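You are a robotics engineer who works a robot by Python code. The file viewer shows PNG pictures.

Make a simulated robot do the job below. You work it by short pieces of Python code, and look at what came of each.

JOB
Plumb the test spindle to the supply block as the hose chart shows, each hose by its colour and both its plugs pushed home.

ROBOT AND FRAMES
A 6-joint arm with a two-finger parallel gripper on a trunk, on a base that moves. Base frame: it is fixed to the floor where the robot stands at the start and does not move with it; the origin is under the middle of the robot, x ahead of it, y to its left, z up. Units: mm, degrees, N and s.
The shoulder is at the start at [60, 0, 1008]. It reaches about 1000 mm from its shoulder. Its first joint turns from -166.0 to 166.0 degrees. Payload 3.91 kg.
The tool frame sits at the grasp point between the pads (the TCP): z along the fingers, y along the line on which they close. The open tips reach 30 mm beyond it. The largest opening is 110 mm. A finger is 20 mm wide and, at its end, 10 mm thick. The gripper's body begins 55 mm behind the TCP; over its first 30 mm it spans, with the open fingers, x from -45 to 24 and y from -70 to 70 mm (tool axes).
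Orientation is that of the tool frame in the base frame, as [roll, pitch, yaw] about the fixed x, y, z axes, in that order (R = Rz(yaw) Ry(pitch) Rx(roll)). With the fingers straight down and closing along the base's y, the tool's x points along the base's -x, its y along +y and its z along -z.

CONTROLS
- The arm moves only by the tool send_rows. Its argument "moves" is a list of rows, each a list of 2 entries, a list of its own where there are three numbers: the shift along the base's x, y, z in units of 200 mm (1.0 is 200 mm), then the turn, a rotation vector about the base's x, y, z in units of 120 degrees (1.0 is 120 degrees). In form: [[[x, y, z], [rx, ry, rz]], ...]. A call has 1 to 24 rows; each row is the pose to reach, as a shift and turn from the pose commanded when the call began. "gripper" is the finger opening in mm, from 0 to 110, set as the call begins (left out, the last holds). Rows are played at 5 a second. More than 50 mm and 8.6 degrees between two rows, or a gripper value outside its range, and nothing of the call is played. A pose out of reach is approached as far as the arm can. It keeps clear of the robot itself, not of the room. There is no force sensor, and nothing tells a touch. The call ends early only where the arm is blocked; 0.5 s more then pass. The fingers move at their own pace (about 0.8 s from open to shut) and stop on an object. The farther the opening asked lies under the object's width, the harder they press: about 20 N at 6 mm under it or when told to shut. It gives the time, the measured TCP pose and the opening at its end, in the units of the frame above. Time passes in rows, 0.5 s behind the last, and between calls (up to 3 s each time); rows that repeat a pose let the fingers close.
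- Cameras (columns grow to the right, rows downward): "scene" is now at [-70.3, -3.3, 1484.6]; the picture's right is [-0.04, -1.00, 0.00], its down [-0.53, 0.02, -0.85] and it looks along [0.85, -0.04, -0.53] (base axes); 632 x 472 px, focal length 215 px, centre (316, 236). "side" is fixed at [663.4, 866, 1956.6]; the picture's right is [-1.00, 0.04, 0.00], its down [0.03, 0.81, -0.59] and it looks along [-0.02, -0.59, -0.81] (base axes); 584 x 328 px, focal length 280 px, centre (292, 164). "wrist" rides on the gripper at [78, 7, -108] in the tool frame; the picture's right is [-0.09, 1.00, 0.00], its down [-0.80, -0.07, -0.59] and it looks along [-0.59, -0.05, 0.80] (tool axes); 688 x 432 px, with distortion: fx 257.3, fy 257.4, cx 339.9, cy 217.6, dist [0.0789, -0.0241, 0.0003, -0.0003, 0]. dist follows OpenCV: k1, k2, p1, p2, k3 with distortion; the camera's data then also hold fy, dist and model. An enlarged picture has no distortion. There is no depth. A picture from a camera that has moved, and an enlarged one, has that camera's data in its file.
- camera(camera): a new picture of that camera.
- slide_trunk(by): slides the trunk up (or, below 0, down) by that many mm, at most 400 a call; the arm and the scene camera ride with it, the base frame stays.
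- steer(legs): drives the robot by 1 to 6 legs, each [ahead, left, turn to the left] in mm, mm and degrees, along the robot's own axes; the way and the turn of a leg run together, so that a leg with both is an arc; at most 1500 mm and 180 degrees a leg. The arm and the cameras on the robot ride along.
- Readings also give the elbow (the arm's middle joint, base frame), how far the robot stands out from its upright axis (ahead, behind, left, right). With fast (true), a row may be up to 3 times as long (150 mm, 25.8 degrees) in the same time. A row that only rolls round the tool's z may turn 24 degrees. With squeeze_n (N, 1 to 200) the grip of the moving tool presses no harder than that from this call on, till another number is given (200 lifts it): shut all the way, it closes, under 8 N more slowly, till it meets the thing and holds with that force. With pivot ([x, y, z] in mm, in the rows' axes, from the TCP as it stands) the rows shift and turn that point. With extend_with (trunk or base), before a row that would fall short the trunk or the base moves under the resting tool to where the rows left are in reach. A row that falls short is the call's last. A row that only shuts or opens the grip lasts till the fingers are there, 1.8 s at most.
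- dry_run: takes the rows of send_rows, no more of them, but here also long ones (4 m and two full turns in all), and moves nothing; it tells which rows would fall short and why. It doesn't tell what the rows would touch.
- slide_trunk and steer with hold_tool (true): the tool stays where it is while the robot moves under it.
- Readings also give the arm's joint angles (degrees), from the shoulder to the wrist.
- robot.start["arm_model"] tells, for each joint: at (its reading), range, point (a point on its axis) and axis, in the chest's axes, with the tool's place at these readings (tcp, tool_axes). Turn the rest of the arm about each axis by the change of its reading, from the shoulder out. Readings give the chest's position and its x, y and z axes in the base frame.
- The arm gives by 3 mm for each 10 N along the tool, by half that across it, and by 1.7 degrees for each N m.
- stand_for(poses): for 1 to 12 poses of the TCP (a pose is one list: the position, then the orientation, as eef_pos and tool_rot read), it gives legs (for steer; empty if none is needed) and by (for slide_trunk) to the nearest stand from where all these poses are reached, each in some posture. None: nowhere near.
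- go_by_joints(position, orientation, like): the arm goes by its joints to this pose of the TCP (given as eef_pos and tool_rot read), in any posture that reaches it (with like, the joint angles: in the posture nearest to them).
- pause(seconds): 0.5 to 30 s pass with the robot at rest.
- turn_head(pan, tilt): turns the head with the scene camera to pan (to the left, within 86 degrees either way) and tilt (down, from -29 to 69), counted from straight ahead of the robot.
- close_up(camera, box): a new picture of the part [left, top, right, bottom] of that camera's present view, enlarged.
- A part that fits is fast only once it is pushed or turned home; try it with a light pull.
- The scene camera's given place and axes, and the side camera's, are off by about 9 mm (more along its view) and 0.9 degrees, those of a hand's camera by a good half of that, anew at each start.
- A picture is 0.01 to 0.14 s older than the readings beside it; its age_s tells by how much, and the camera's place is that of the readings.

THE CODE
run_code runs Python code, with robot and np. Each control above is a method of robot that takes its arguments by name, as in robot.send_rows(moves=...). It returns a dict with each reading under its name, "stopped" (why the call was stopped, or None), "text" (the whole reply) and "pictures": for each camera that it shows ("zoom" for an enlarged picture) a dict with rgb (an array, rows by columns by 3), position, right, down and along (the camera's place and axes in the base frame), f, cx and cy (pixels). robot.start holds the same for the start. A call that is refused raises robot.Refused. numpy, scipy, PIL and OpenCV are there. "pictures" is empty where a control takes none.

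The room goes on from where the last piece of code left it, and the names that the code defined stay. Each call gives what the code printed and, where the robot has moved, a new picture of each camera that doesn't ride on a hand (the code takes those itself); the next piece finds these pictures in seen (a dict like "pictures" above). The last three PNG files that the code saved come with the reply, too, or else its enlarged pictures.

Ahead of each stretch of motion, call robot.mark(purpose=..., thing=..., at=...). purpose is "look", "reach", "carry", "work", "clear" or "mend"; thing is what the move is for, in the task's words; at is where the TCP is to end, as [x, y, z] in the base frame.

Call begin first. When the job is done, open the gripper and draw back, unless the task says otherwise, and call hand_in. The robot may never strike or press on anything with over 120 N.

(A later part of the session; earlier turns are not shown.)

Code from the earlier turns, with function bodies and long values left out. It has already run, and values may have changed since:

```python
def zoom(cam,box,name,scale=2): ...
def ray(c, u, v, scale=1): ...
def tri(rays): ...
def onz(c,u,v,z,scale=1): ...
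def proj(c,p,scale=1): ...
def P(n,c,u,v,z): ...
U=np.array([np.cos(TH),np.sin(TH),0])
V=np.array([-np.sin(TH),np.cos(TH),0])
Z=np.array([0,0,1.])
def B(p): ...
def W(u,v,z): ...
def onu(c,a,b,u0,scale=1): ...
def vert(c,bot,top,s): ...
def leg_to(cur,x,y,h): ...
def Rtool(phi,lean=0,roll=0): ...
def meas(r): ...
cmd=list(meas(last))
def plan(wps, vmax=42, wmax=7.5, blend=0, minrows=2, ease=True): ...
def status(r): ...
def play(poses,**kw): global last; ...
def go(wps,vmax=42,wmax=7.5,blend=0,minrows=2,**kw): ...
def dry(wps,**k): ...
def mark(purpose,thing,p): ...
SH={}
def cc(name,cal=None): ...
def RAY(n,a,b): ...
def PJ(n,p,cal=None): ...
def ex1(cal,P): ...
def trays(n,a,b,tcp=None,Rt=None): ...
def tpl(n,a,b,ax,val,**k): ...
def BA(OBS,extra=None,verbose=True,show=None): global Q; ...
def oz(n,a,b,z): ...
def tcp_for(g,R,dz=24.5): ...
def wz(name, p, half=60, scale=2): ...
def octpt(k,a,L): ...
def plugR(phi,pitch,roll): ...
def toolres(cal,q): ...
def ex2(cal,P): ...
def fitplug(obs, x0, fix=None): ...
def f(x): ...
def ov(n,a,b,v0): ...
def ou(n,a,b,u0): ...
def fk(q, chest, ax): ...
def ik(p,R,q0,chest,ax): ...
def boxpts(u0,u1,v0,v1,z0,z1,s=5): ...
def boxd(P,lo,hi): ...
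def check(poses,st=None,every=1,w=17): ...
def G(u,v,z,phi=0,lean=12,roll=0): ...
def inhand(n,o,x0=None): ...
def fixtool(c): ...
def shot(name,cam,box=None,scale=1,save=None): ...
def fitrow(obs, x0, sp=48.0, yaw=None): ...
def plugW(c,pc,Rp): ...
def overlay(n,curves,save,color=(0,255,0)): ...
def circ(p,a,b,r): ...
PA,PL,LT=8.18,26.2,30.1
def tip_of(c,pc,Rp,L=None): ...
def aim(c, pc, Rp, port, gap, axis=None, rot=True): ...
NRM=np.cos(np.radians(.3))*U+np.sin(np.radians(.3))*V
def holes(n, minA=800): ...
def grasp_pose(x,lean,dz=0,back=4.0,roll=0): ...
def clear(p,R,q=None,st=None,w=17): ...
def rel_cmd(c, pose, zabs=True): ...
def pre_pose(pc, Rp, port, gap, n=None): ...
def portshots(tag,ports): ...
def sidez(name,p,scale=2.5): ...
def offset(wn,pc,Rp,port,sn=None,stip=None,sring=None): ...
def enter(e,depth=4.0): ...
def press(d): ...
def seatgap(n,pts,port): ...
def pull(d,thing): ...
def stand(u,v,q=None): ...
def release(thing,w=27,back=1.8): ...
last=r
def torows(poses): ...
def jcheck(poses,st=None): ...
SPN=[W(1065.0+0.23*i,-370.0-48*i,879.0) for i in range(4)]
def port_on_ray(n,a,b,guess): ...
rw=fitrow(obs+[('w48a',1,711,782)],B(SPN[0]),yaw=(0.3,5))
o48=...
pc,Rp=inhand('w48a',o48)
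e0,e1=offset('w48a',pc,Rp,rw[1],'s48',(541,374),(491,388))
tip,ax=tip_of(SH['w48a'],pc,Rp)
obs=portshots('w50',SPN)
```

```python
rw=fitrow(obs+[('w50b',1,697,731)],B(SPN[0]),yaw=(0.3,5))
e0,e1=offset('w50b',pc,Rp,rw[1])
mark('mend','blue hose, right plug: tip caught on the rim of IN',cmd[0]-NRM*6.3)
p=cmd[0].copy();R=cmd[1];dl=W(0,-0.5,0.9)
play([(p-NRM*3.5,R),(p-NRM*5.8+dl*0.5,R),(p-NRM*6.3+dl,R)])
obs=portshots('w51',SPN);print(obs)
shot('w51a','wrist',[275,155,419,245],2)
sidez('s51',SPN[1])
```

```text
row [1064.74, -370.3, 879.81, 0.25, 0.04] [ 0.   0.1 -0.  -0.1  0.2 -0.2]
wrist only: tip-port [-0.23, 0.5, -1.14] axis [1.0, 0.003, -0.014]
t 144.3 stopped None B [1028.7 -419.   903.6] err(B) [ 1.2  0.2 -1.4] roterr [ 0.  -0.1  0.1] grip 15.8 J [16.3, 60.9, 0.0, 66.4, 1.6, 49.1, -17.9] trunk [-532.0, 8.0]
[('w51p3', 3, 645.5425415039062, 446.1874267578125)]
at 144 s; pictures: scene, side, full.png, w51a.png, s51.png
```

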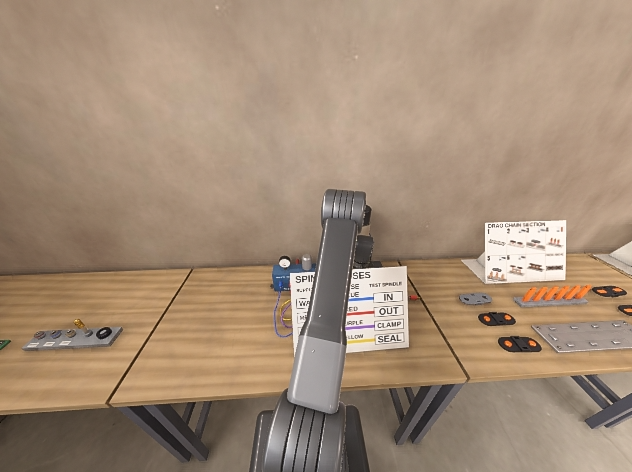

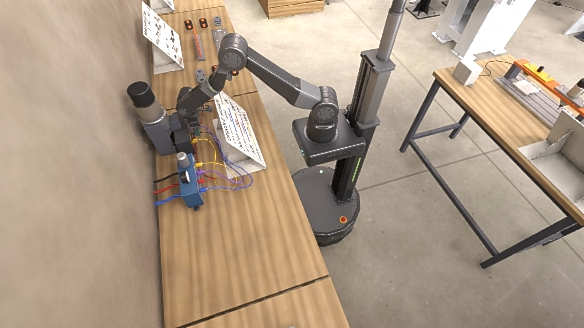

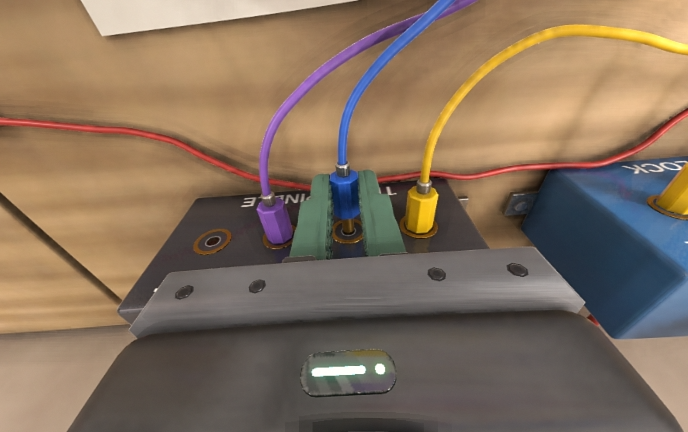

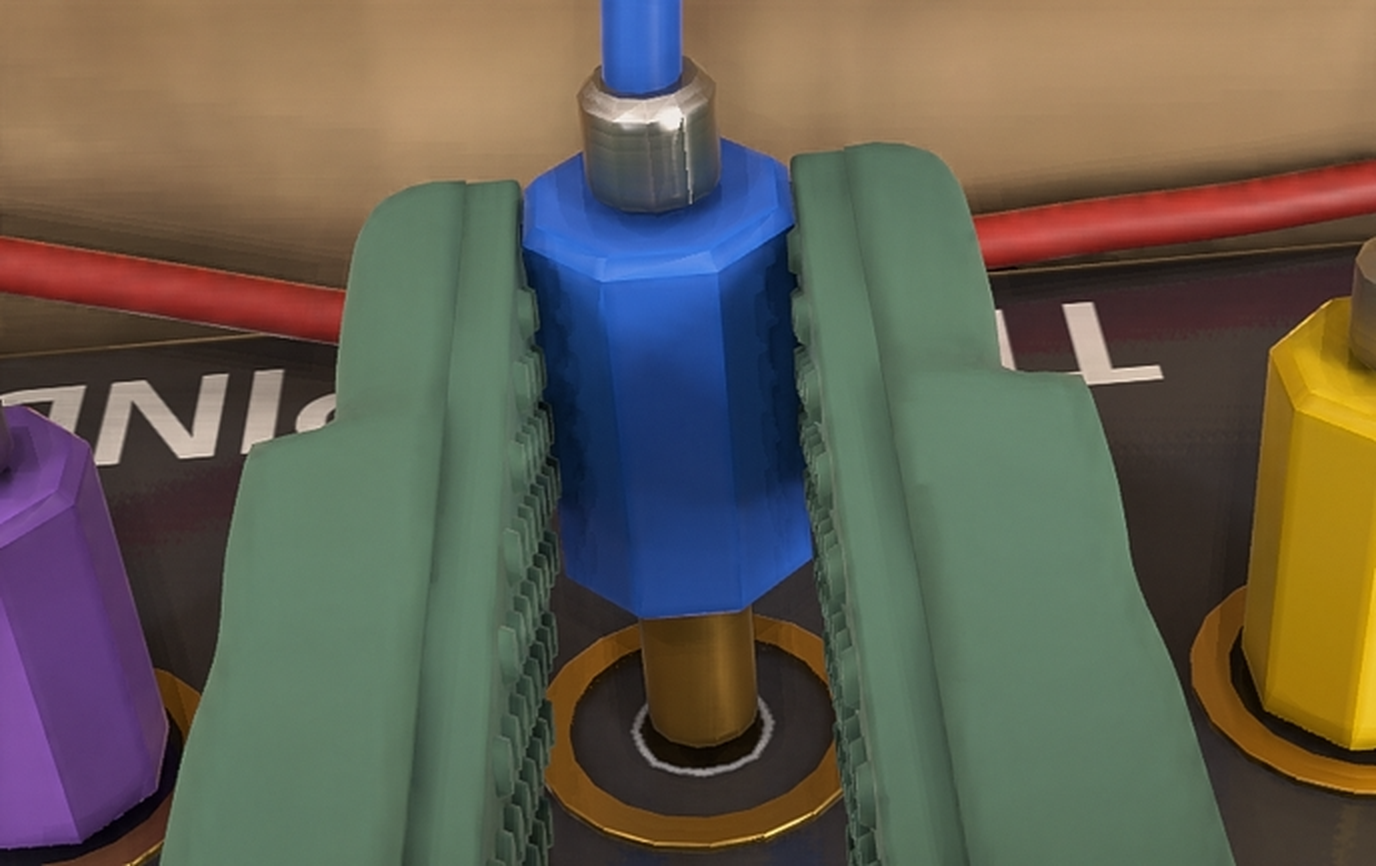

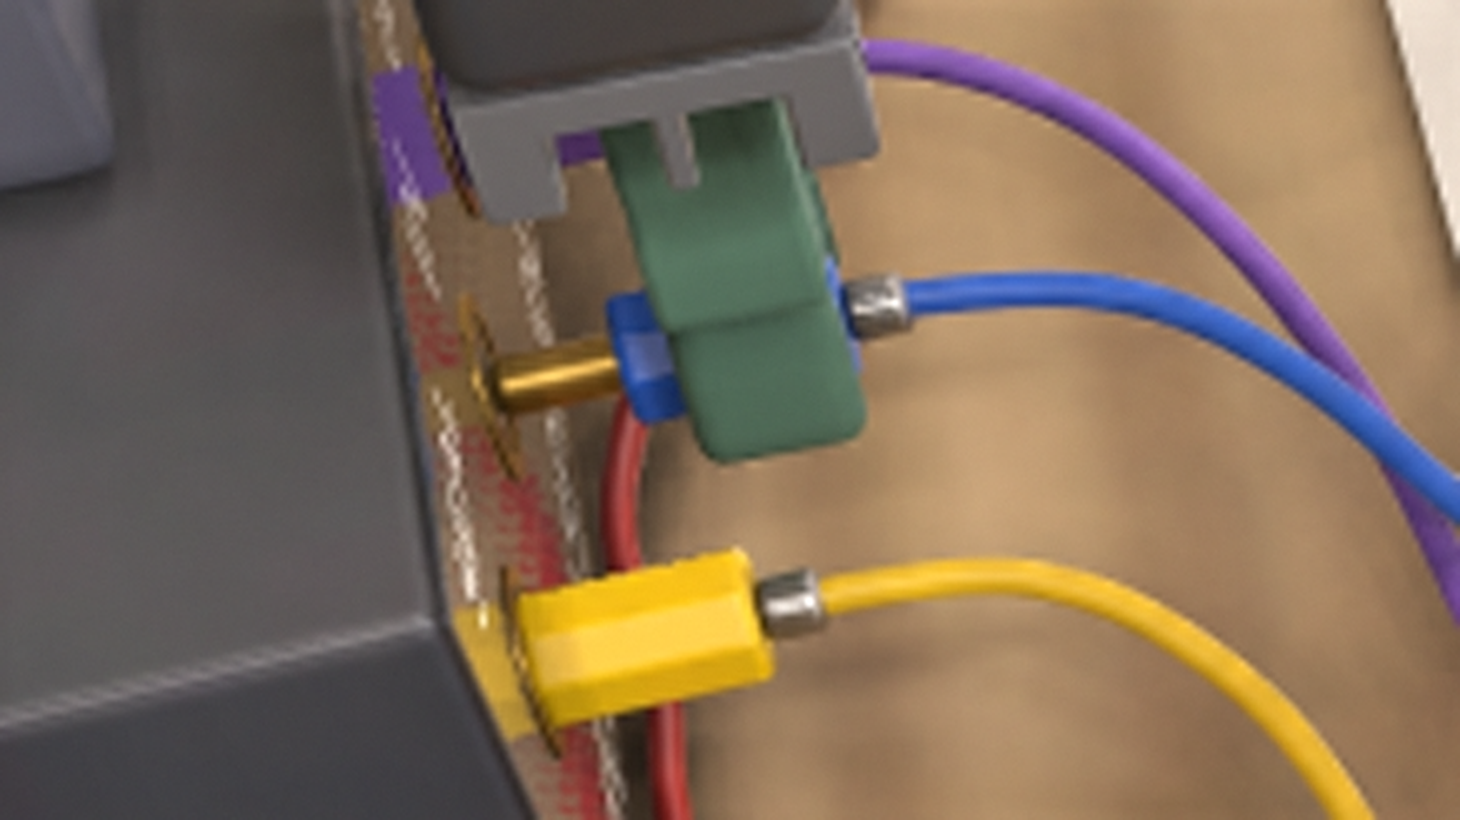

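```python
rw=fitrow(obs+[('w51a',1,703,729)],B(SPN[0]),yaw=(0.3,5))
e0,e1=offset('w51a',pc,Rp,rw[1],'s51',(496,386),(491,388))
```

```text
row [1065.1, -371.42, 879.99, 0.24, 0.06] [ 0.   0.1 -0.  -0.1  0.3 -0.3]
wrist only: tip-port [-1.16, 0.08, 0.02] axis [1.0, 0.004, 0.002]
side: depth shift -0.32 res [-0.1 -0.1] tip-port [-1.38, 0.08, 0.25]
at 144 s; pictures: none, as the robot has not moved
```

```python
mark('work','blue hose, right plug into IN',cmd[0]+NRM*17)
p=cmd[0].copy();R=cmd[1]
play([(p+NRM*d+W(0,-0.08,0),R) for d in (1.2,3.0,5.3)])
shot('w52a','wrist',[290,178,405,250],1)
sidez('s52',SPN[1],1.5)
```

```text
t 145.2 stopped None B [1032.9 -419.5  905.8] err(B) [ 0.1 -0.2  0.8] roterr [0.1 0.1 0. ] grip 15.8 J [16.1, 61.4, 0.0, 65.3, 1.5, 49.8, -17.7] trunk [-532.0, 8.0]
at 145 s; pictures: scene, side, w52a.png, s52.png
```

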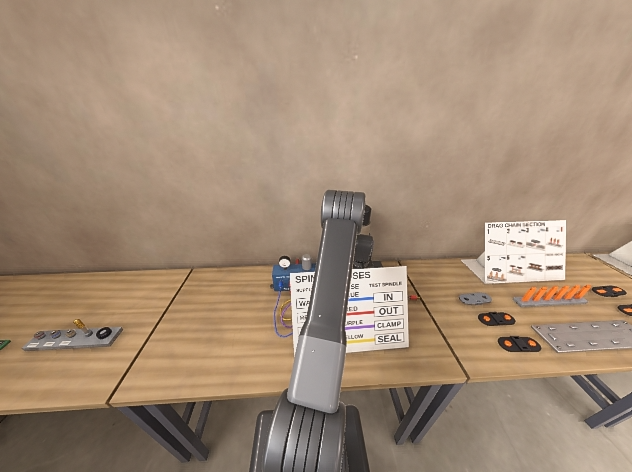

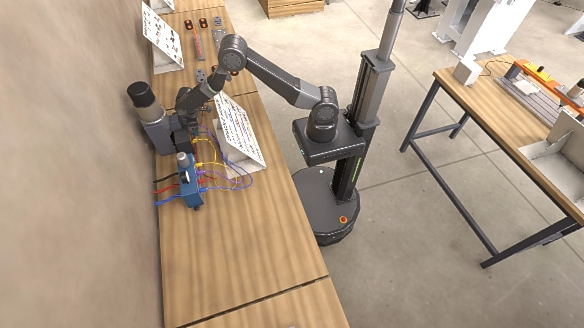

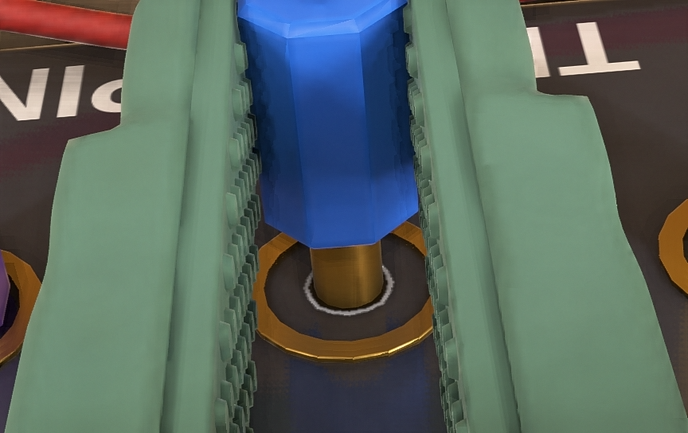

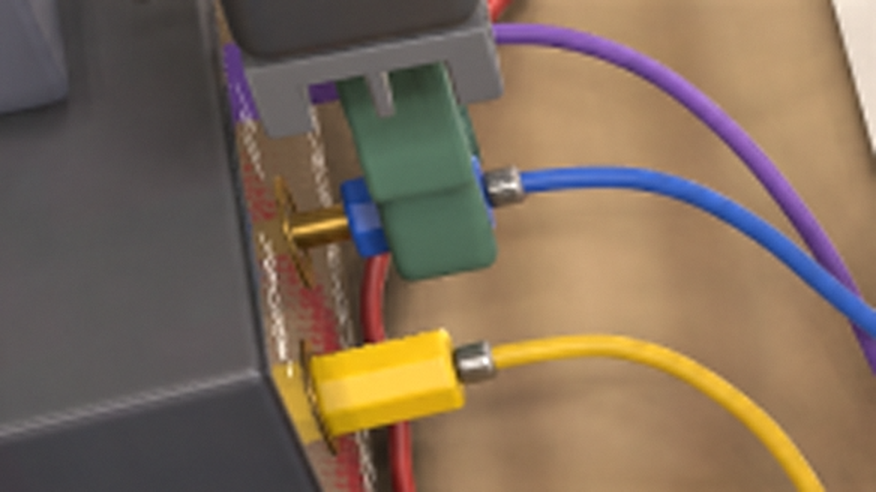

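```python
press(16.2)
shot('w53a','wrist',[290,178,405,250],1)
shot('w53F','wrist')
print(B(SH['w53a']['tcp']-cmd[0]))
```

```text
t 146.4 stopped None B [1044.8 -419.1  904.8] err(B) [-4.3  0.1 -0.2] roterr [0.2 0.5 0.1] grip 15.8 J [15.7, 62.8, 0.0, 62.0, 1.3, 52.2, -17.2] trunk [-532.0, 8.0]
[-4.5  0.2  0.6]
at 146 s; pictures: scene, side, w53a.png, w53F.png
```

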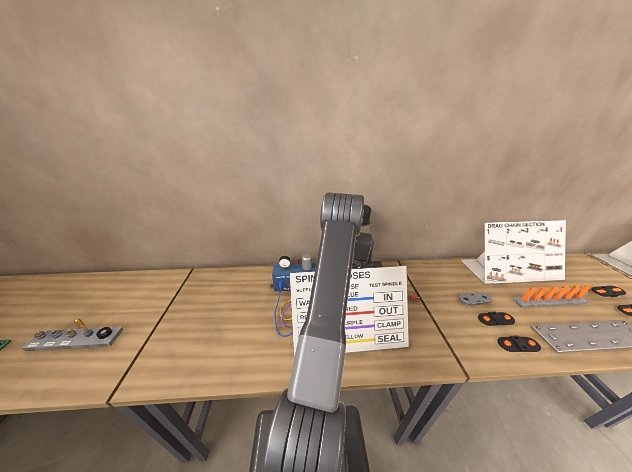

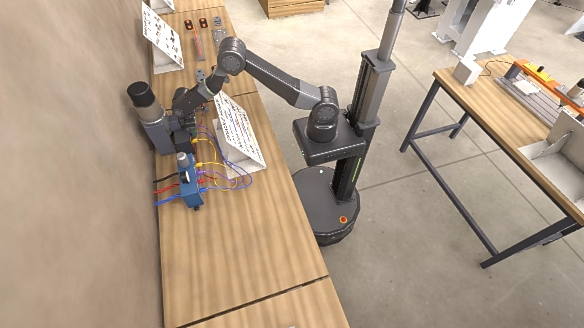

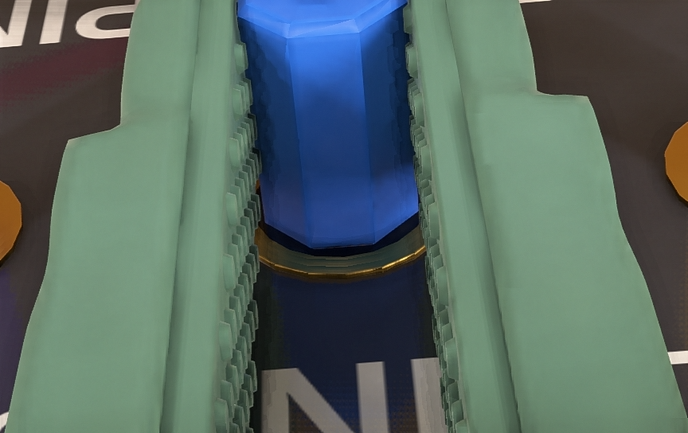

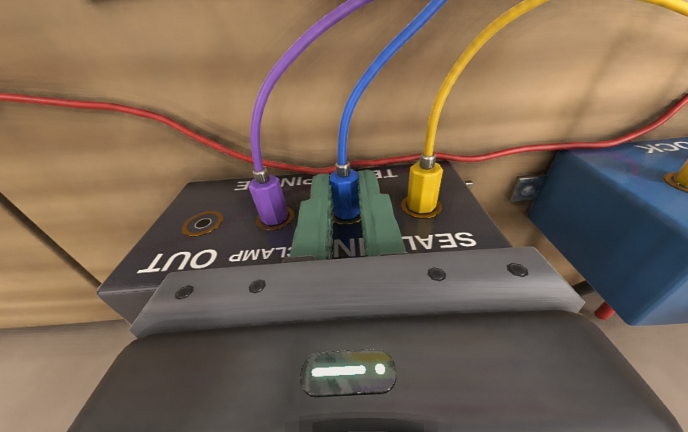

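```python
pull(6.2,'blue hose, right plug')
shot('w54a','wrist',[290,178,405,250],1)
print(B(SH['w54a']['tcp']-cmd[0]))
shot('h54','scene',[385,275,445,320],2)
shot('s54','side',[170,85,240,135],2.5)
```

```text
t 147.2 stopped None B [1044.5 -419.1  904.6] err(B) [ 1.7  0.1 -0.4] roterr [ 0.1 -0.   0.1] grip 15.8 J [15.8, 62.4, 0.0, 62.8, 1.4, 51.3, -17.4] trunk [-532.0, 8.0]
[ 3.7 -0.7 -0.8]
at 147 s; pictures: scene, side, w54a.png, h54.png, s54.png
```

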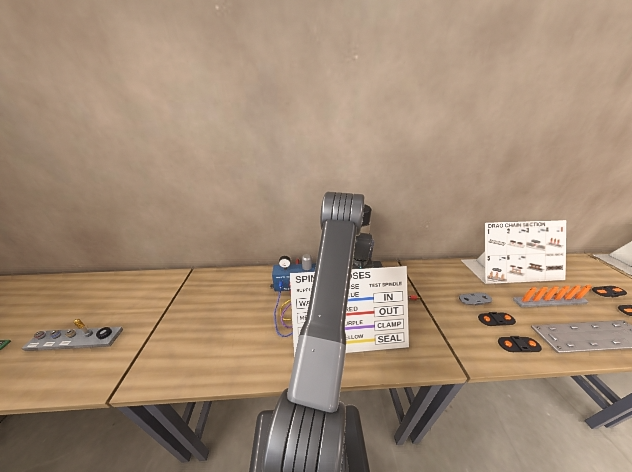

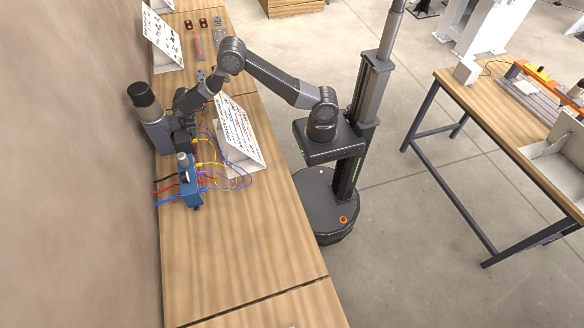

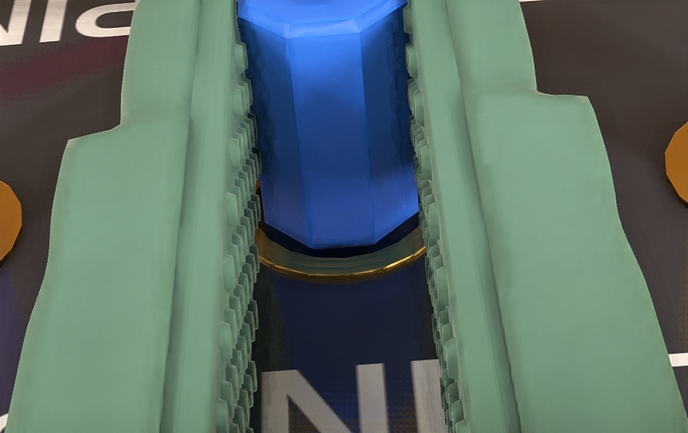

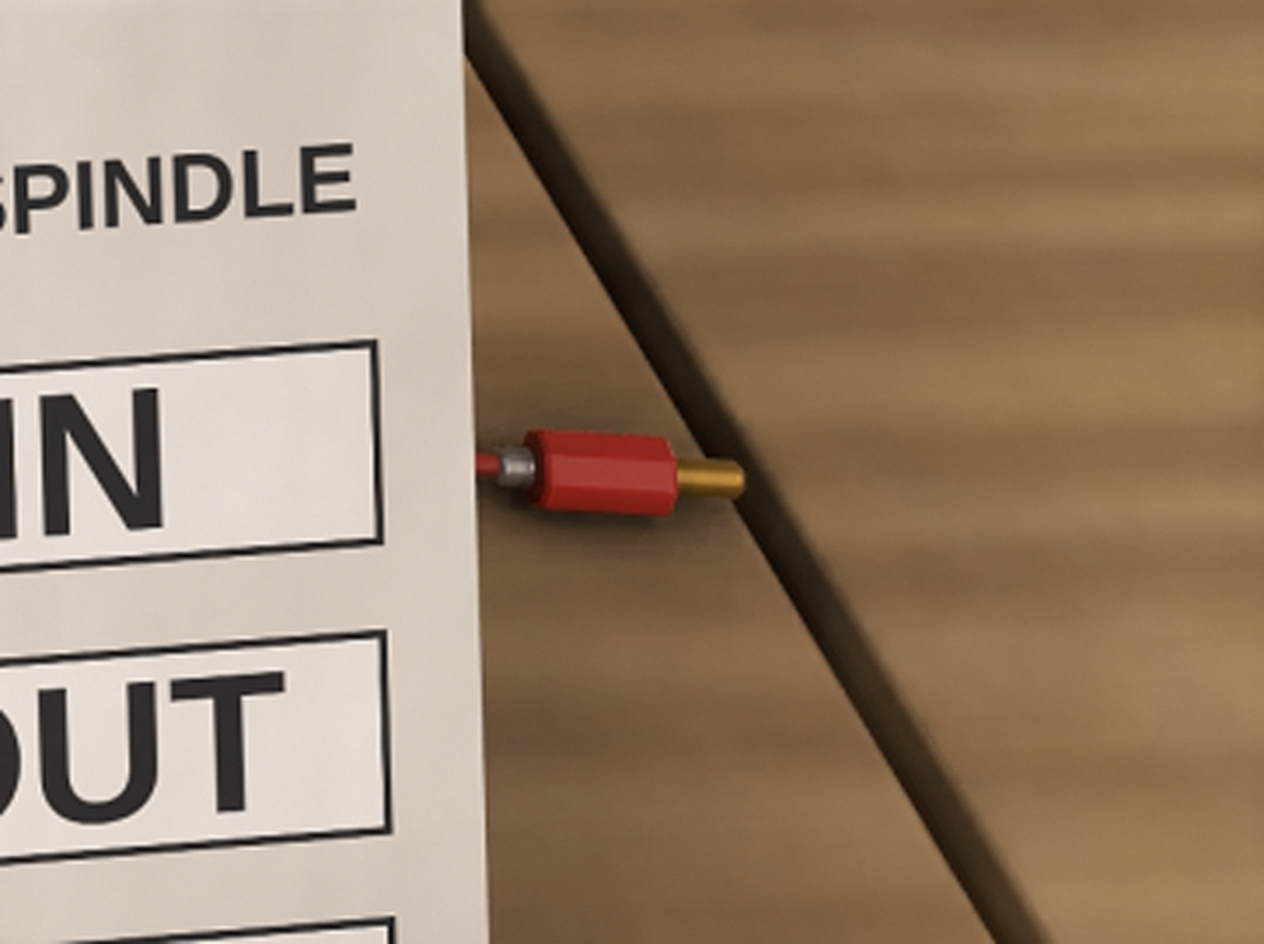

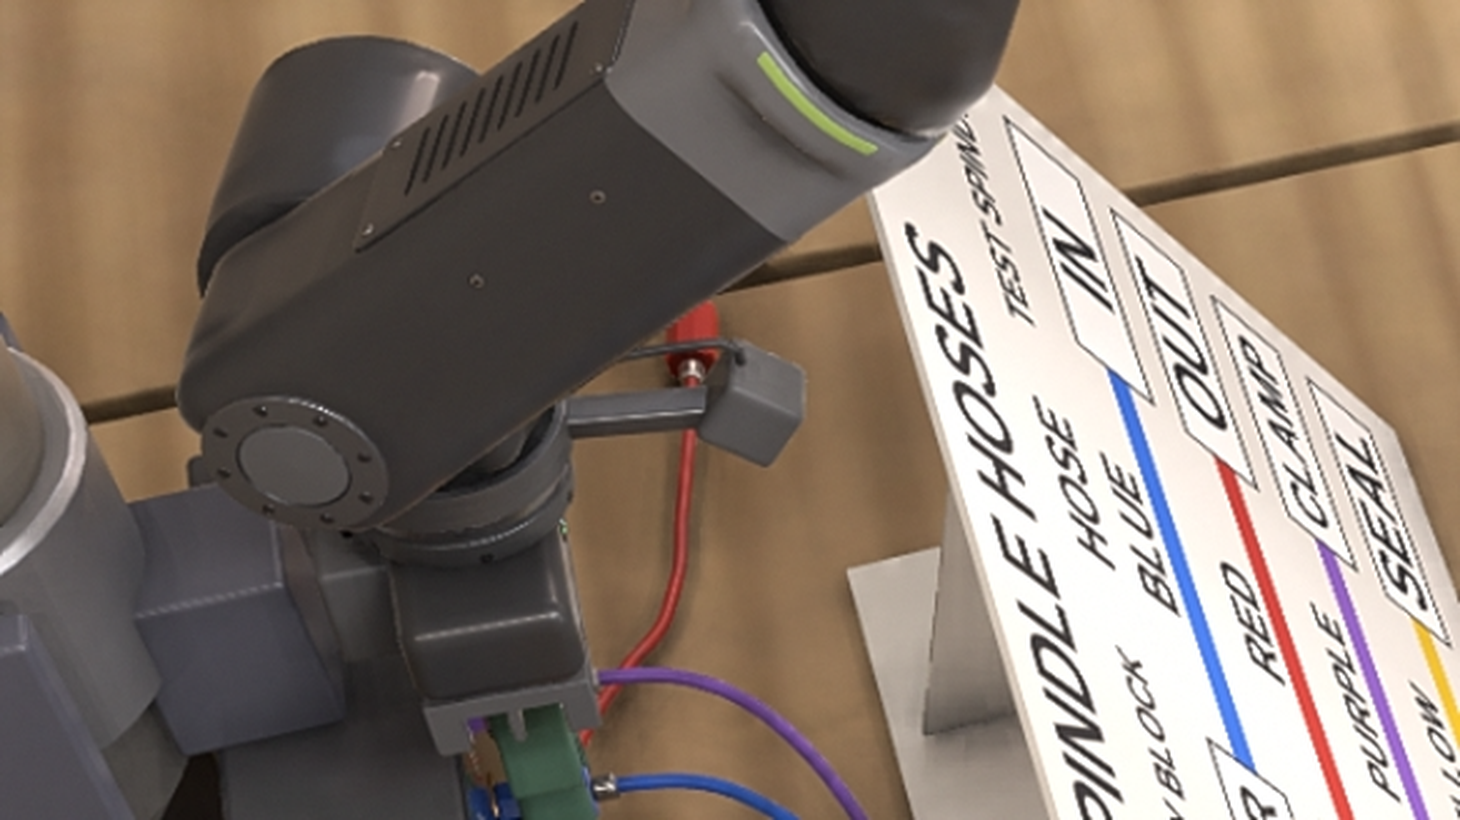

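```python
a=oz('h54',604,472,828.3);b=oz('h54',745,481,828.3);c_=oz('h54',499,466,828.3)
ph=np.degrees(np.arctan2(*(B(b-c_)[[1,0]])));print(B(a),ph)
rR=np.array([*B(a),ph,0,0])
for v in (-183,-260,-330,-400):
    st=stand(392,v)
    for lean,roll in ((0,0),(0,-5),(-5,-5)):
        pose=grasp_pose(rR,lean,roll=roll)
        az=-np.degrees(np.arctan2(pose[0]@V-v,pose[0]@U-452))
        q,e,o=clear(*pose,q=[az,70,0,55,0,55,70],st=st,w=24);print(v,lean,roll,q,e,o)
```

```text
[ 987.1 -679.1  828.3] -97.75206906018562
-183 0 0 [37.4 79.   0.  34.1 -0.  66.8 60.3] 0.0 {'chart': ('fore', -6.6), 'blk': ('cam', 61.9)}
-183 0 -5 [36.6 81.9  0.  28.1 -2.5 74.3 61.9] 0.0 {'chart': ('fore', -12.1), 'blk': ('cam', 54.3)}
-183 -5 -5 [38.  84.   0.  22.8  1.8 80.1 59.5] 0.0 {'chart': ('fore', -13.0), 'blk': ('cam', 67.0)}
-260 0 0 [32.2 72.6  0.  49.4 -0.  57.9 65.5] 0.0 {'chart': ('fore', 9.3), 'blk': ('cam', 61.9)}
-260 0 -5 [31.5 74.8  0.  44.7 -2.2 65.  67.2] 0.0 {'chart': ('fore', 9.8), 'blk': ('cam', 54.3)}
-260 -5 -5 [33.1 76.   0.  41.   2.5 69.6 63.9] 0.0 {'chart': ('fore', 12.6), 'blk': ('cam', 67.0)}
-330 0 0 [26.9 68.4  0.  59.8 -0.  51.8 70.9] 0.0 {'chart': ('fore', 18.9), 'blk': ('cam', 61.9)}
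-330 0 -5 [26.3 70.3  0.  55.5 -1.9 58.9 72.5] 0.0 {'chart': ('fore', 22.7), 'blk': ('cam', 54.3)}
-330 -5 -5 [28.  71.2  0.  52.5  3.3 62.7 68.3] 0.0 {'chart': ('fore', 28.5), 'blk': ('cam', 67.0)}
-400 0 0 [20.9 65.2  0.  67.9 -0.  46.9 76.8] 0.0 {'chart': ('fore', 23.6), 'blk': ('cam', 61.9)}
-400 0 -5 [20.5 67.   0.  63.7 -1.4 54.1 78.1] 0.0 {'chart': ('fore', 28.5), 'blk': ('cam', 54.3)}
-400 -5 -5 [22.3 67.6  0.  61.3  4.2 57.2 73.1] 0.0 {'chart': ('fore', 37.8), 'blk': ('cam', 67.0)}
at 147 s; pictures: none, as the robot has not moved
```

```python
up=G(1036,-419,928,0,-1)
for dv in (0,-50,-100,-150,-190): print(clear(up[0]+dv*V,up[1],st=stand(392,-183+dv,last['joint angles']),w=24)[2])
release('blue hose, right plug',w=24,back=2.0)
go([G(1045,-419,903,0,2),up],vmax=20,blend=0.5)
gp=grasp_pose(rR,0,roll=-3)
mark('reach','red hose, right plug',gp[0])
before=meas(last)[0]-cmd[0]
r=robot.steer(legs=[[0,-190,0]]);print(r['text']);last=r
print(B(np.array(r['chest position'])),B(meas(r)[0]),B(before))
```

```text
{'chart': ('cam', 26.7), 'blk': ('fing', 19.9)}
{'chart': ('cam', 25.2), 'blk': ('fing', 19.9)}
{'chart': ('cam', 23.8), 'blk': ('fing', 19.9)}
{'chart': ('cam', 24.7), 'blk': ('fing', 19.9)}
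{'chart': ('cam', 41.0), 'blk': ('fing', 41.2)}
t 148.0 stopped None B [1045.2 -419.1  904.6] err(B) [ 0.4  0.1 -0.4] roterr [ 0.2 -0.   0.1] grip 23.8 J [15.8, 62.5, 0.0, 62.6, 1.5, 51.4, -17.4] trunk [-532.0, 8.0]
t 149.3 stopped None B [1036.7 -418.4  953.8] err(B) [ 0.3  0.6 -1.2] roterr [ 0.1 -0.3 -0. ] grip 23.8 J [15.6, 58.7, 0.0, 61.0, -0.2, 61.0, -15.8] trunk [-532.0, 8.0]
time_s: 151.2
eef_pos: [1162.1, -305.8, 954.0]
tool_rot: [179.9, -0.8, -164.2]
gripper_width: 23.8
joint angles: [15.6, 58.8, 0.0, 61.0, -0.2, 61.0, -15.8]
elbow: [877.7, -238.7, 1385.9]
trunk travel left (down, up): [-532.0, 8.0]
robot x, y, heading: [475.8, -253.7, 15.7]
stands out: [720.0, 280.0, 280.0, 289.0]
chest position: [478.2, -254.4, 1117.4]
chest axes: [[0.9636, 0.2673, -0.0018], [-0.2673, 0.9636, 0.0009], [0.002, -0.0004, 1.0]]
head pan, tilt: [-2.4, 32.1]
[ 390.9 -375.  1117.4] [1034.9 -610.7  954. ] [ 0.3  0.6 -1.2]
at 151 s; pictures: scene, side
```

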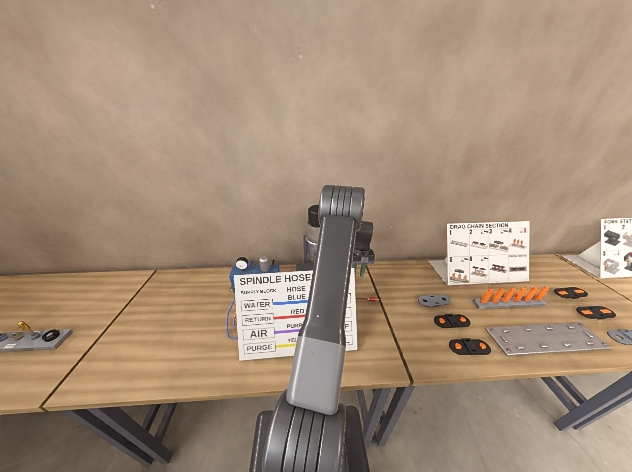

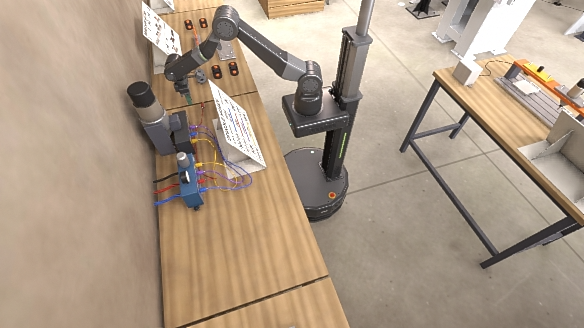

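```python
pm=B(meas(last)[0]);cmd[0]=W(pm[0]-0.2,pm[1]-0.4,B(cmd[0])[2])
wp=[G(1005,-660,900,-60,0,-2),grasp_pose(rR,0,40,roll=-3)]
ps=plan(wp,vmax=30,wmax=8.2,blend=1.2);check(ps,w=24);print(clear(*gp,q=[22,66,0,64,0,52,76],w=24))
play(ps)
wz('w55',W(*rR[:3]),50)
```

```text
14 rows; worst {'chart': ('cam', 35.5, 2), 'blk': ('fing', 45.7, 0)} end {'chart': ('fore', 49.6), 'blk': ('cam', 82.3)} J [22.5 63.3  0.  63.1 -1.  56.3 75.5]
(array([22.5, 67.3,  0. , 62.6, -1. , 52.9, 75.6]), 0.0, {'chart': ('fore', 24.5), 'blk': ('cam', 57.2)})
t 154.3 stopped None B [ 989.4 -674.   894.2] err(B) [ 0.3  1.4 -1.1] roterr [ 0.2 -0.2 -0. ] grip 23.8 J [22.5, 63.4, 0.0, 63.1, -0.7, 56.1, 75.4] trunk [-532.0, 8.0]
at 154 s; pictures: scene, side, tmp.png, w55.png
```

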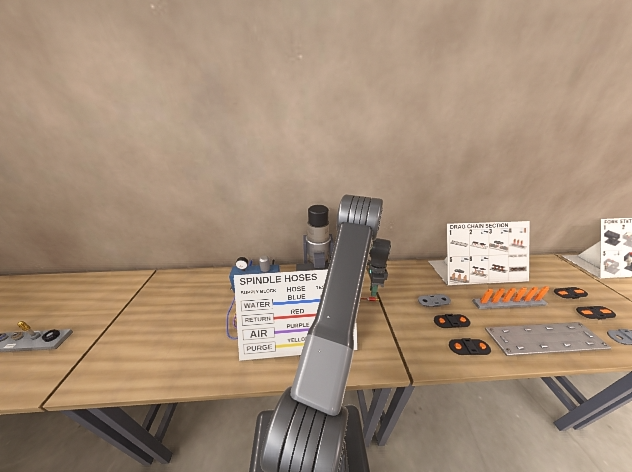

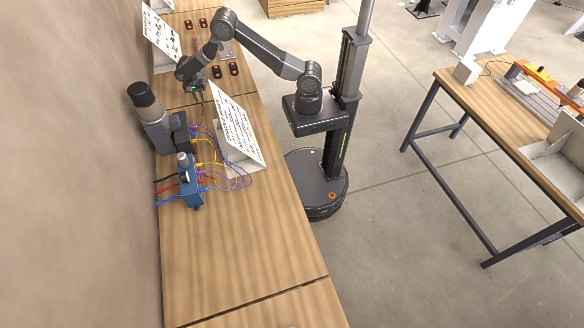

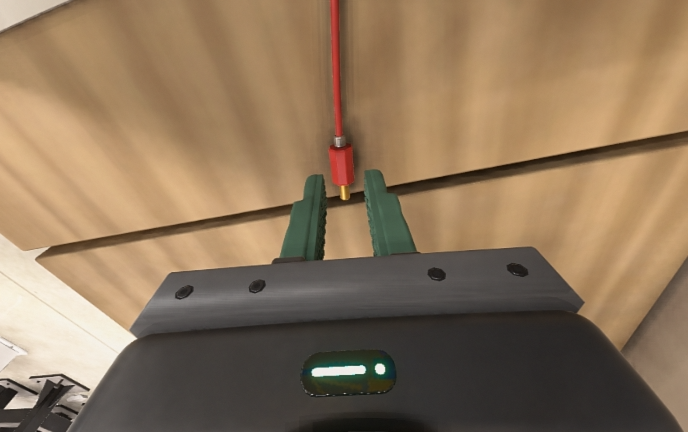

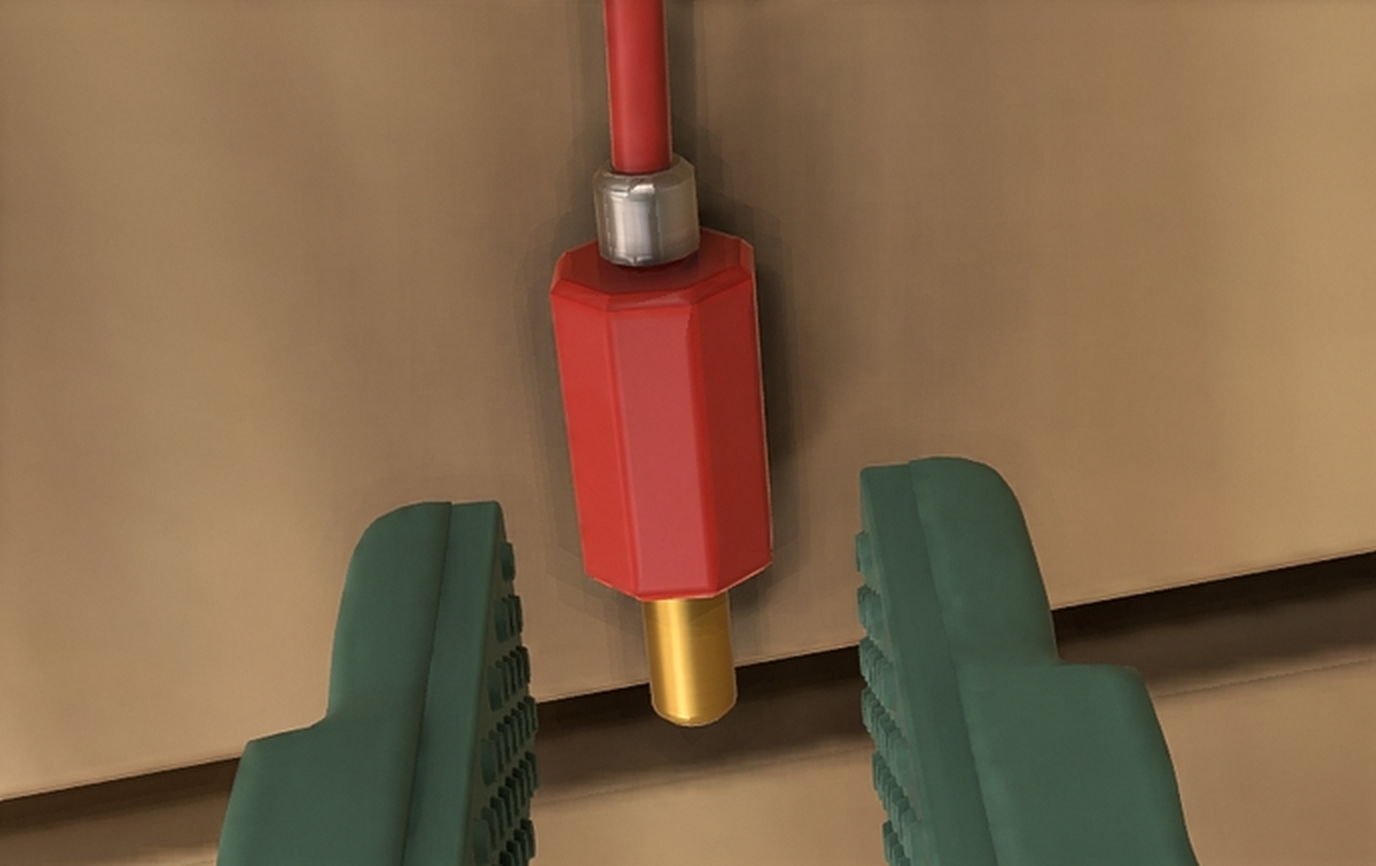

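```python
o55=dict(rtl=(607,311),rtr=(691,304),ftl=(639,600),ftr=(717,595),rul=(551,292),rur=(753,279),ful=(587,574),fur=(773,563),rll=(556,262),rlr=(752,246))
x,e=fitplug([('w55',o55)],rR);print(x,e,B(SH['w55']['tcp']-cmd[0]))
print('height under the TCP',SH['w55']['tcp'][2]-x[2],'expected',cmd[0][2]-828.3)
x,e=fitplug([('w55',o55)],rR,fix={2:(828.3+(SH['w55']['tcp']-cmd[0])[2],2)});print(x,e)
x[2]=828.3-0.8
t=rel_cmd(SH['w55'],grasp_pose(x,0,back=4,roll=-3));print(B(t[0]))
mark('reach','red hose, right plug',t[0])
go([t],vmax=16)
play([tuple(cmd)]*2,gripper=0)
shot('w56a','wrist',[275,155,419,245],2)
```

```text
[ 985.5 -677.1  828.3  -97.6   -0.1   -0.1] 0.8239740694398192 [ 1.1 -0.1 -0.5]
height under the TCP 66.56076284896528 expected 66.96299743837346
[ 985.4 -677.2  828.1  -97.6   -0.1   -0.1] 0.8158838135621892
[ 986.3 -673.3  854.5]
t 155.6 stopped None B [ 987.8 -673.6  854.4] err(B) [ 1.5 -0.3 -0.1] roterr [-0.3 -0.1 -0.1] grip 23.8 J [22.2, 67.1, 0.0, 63.4, -1.3, 52.1, 76.0] trunk [-532.0, 8.0]
t 156.6 stopped None B [ 987.7 -673.4  854.4] err(B) [ 1.4 -0.1 -0.1] roterr [-0.2 -0.1 -0.1] grip 15.8 J [22.2, 67.1, 0.0, 63.4, -1.3, 52.2, 76.0] trunk [-532.0, 8.0]
at 157 s; pictures: scene, side, w56a.png
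```

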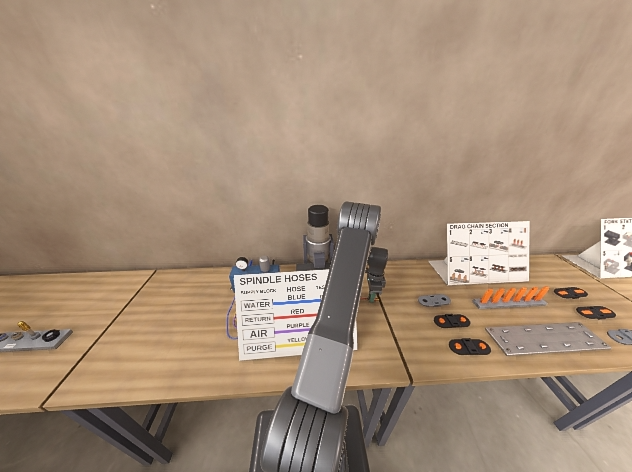

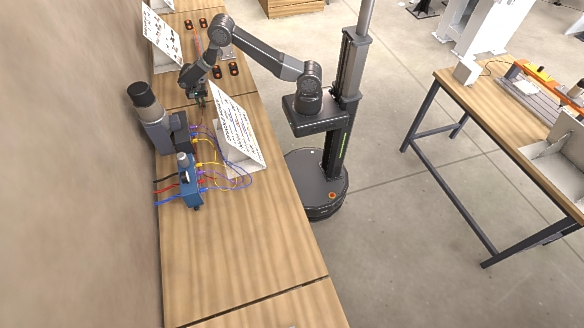

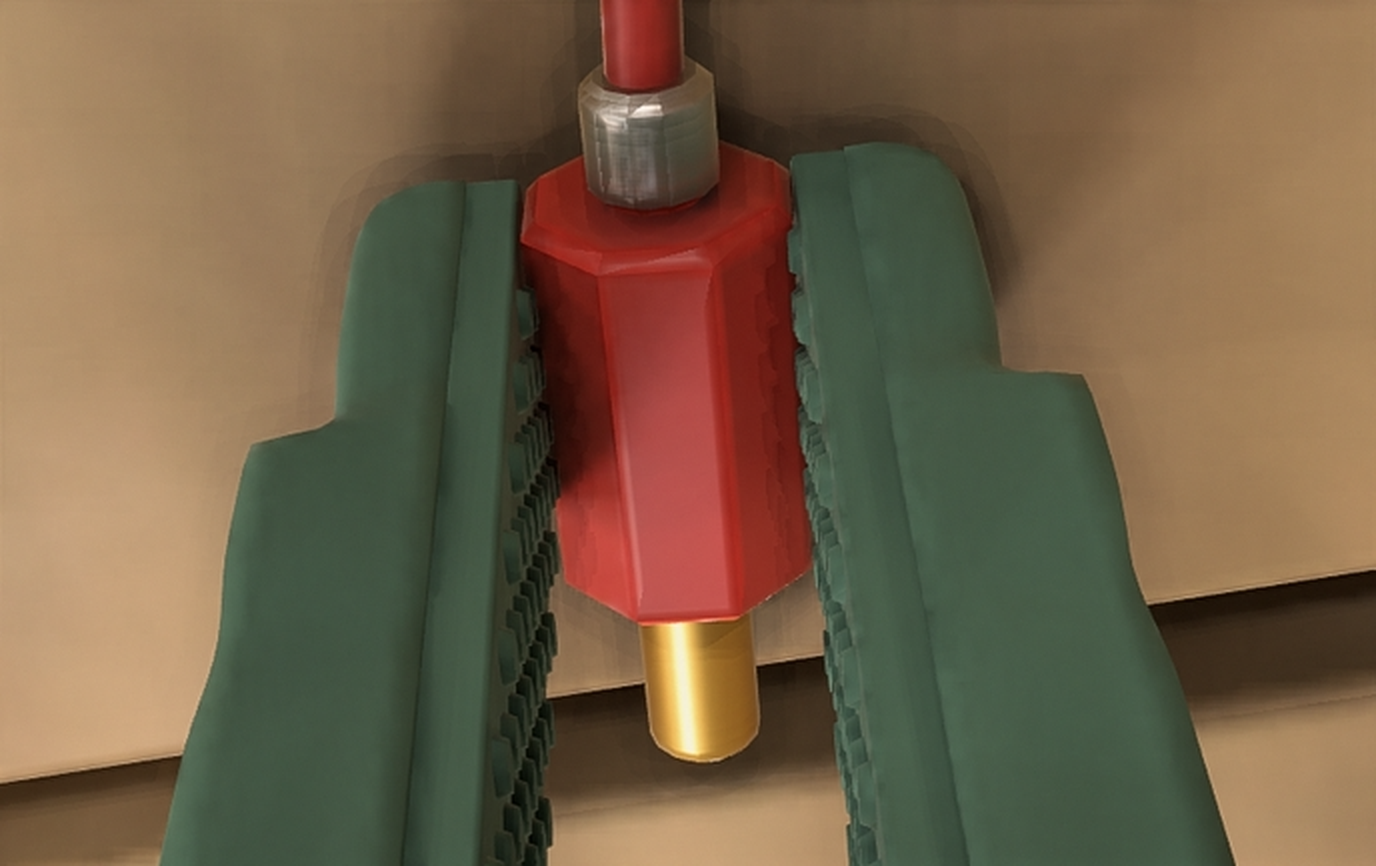

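```python
o56=dict(rtl=(597,277),rtr=(715,269),ftl=(638,624),ftr=(743,618),ful=(565,582),fur=(811,569),rll=(525,188),rlr=(788,169),rul=(521,240))
pc,Rp=inhand('w56a',o56)
print(pc,Rp)
t=pre_pose(pc,Rp,SPN[3],6)
print(B(t[0]))
```

```text
centre [-3.52, 0.09, 24.95] angles [1.48, 0.17, -1.33] axis [-1.0, -0.003, 0.026] rms 1.08
[-3.5  0.1 25. ] [[-1. -0. -0.]
 [-0.  1. -0.]
 [ 0. -0. -1.]]
[1025.4 -514.2  903.9]
at 157 s; pictures: none, as the robot has not moved
```

```python
wps=[G(987,-672,868,-95,0,-2),G(1003,-595,892,-52,0),t]
ps=plan(wps,blend=1.0)
check(ps)
for p,R in ps:
    g=p+R@pc; tip=p+R@(pc+Rp[:,0]*LT); rear=p+R@(pc-Rp[:,0]*25)
    print(np.round(B(g)),np.round(B(tip)),np.round(B(rear)))
shot('s57','side',None,1)
print(LT, [np.round(B(s),1) for s in SPN])
```

```text
16 rows; worst {'chart': ('fore', 28.8, 0), 'blk': ('fing', 29.8, 15)} end {'chart': ('cam', 35.9), 'blk': ('fing', 29.8)} J [ 7.  58.8  0.  72.   0.2 47.7 -7.7]
[ 985. -676.  840.] [ 981. -706.  839.] [ 988. -652.  841.]
[ 987. -672.  860.] [ 985. -702.  859.] [ 989. -647.  861.]
[ 990. -662.  874.] [ 991. -692.  873.] [ 989. -637.  875.]
[ 993. -649.  878.] [ 998. -679.  877.] [ 989. -624.  879.]
[ 996. -636.  882.] [1005. -665.  881.] [ 989. -612.  883.]
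[ 999. -623.  886.] [1012. -650.  886.] [ 989. -600.  887.]
[1003. -609.  890.] [1018. -635.  890.] [ 990. -588.  891.]
[1006. -596.  892.] [1025. -620.  892.] [ 990. -577.  893.]
[1009. -584.  892.] [1031. -605.  891.] [ 991. -567.  892.]
[1013. -573.  890.] [1037. -591.  889.] [ 993. -558.  890.]
[1016. -561.  887.] [1043. -576.  887.] [ 994. -549.  888.]
[1020. -549.  885.] [1048. -561.  885.] [ 996. -540.  886.]
[1023. -538.  883.] [1052. -545.  883.] [ 999. -531.  883.]
[1026. -526.  881.] [1056. -530.  881.] [1002. -523.  881.]
[1029. -517.  880.] [1059. -518.  879.] [1004. -516.  880.]
[1030. -514.  879.] [1060. -514.  879.] [1005. -514.  879.]
30.1 [array([1065., -370.,  879.]), array([1065.2, -418. ,  879. ]), array([1065.5, -466. ,  879. ]), array([1065.7, -514. ,  879. ])]
at 157 s; pictures: s57.png
```

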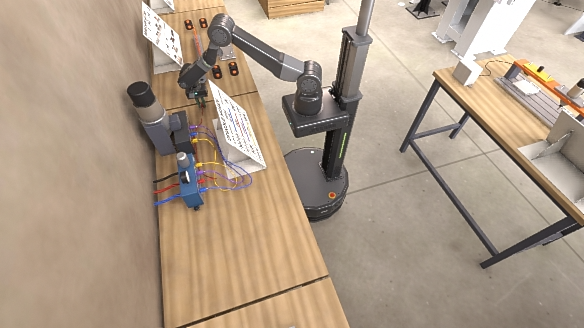

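```python
mark('carry','red hose plug to OUT',t[0])
r=play(ps)
obs=portshots('w57',SPN);print(obs)
shot('w57a','wrist',[275,155,419,245],2)
sidez('s57a',SPN[3])
```

```text
t 160.3 stopped None B [1026.3 -512.5  903.1] err(B) [ 0.9  1.7 -0.8] roterr [ 0.1 -0.  -0.1] grip 15.6 J [7.0, 58.8, 0.0, 71.9, 0.4, 47.8, -7.8] trunk [-532.0, 8.0]
[]
at 160 s; pictures: scene, side, full.png, w57a.png, s57a.png
```

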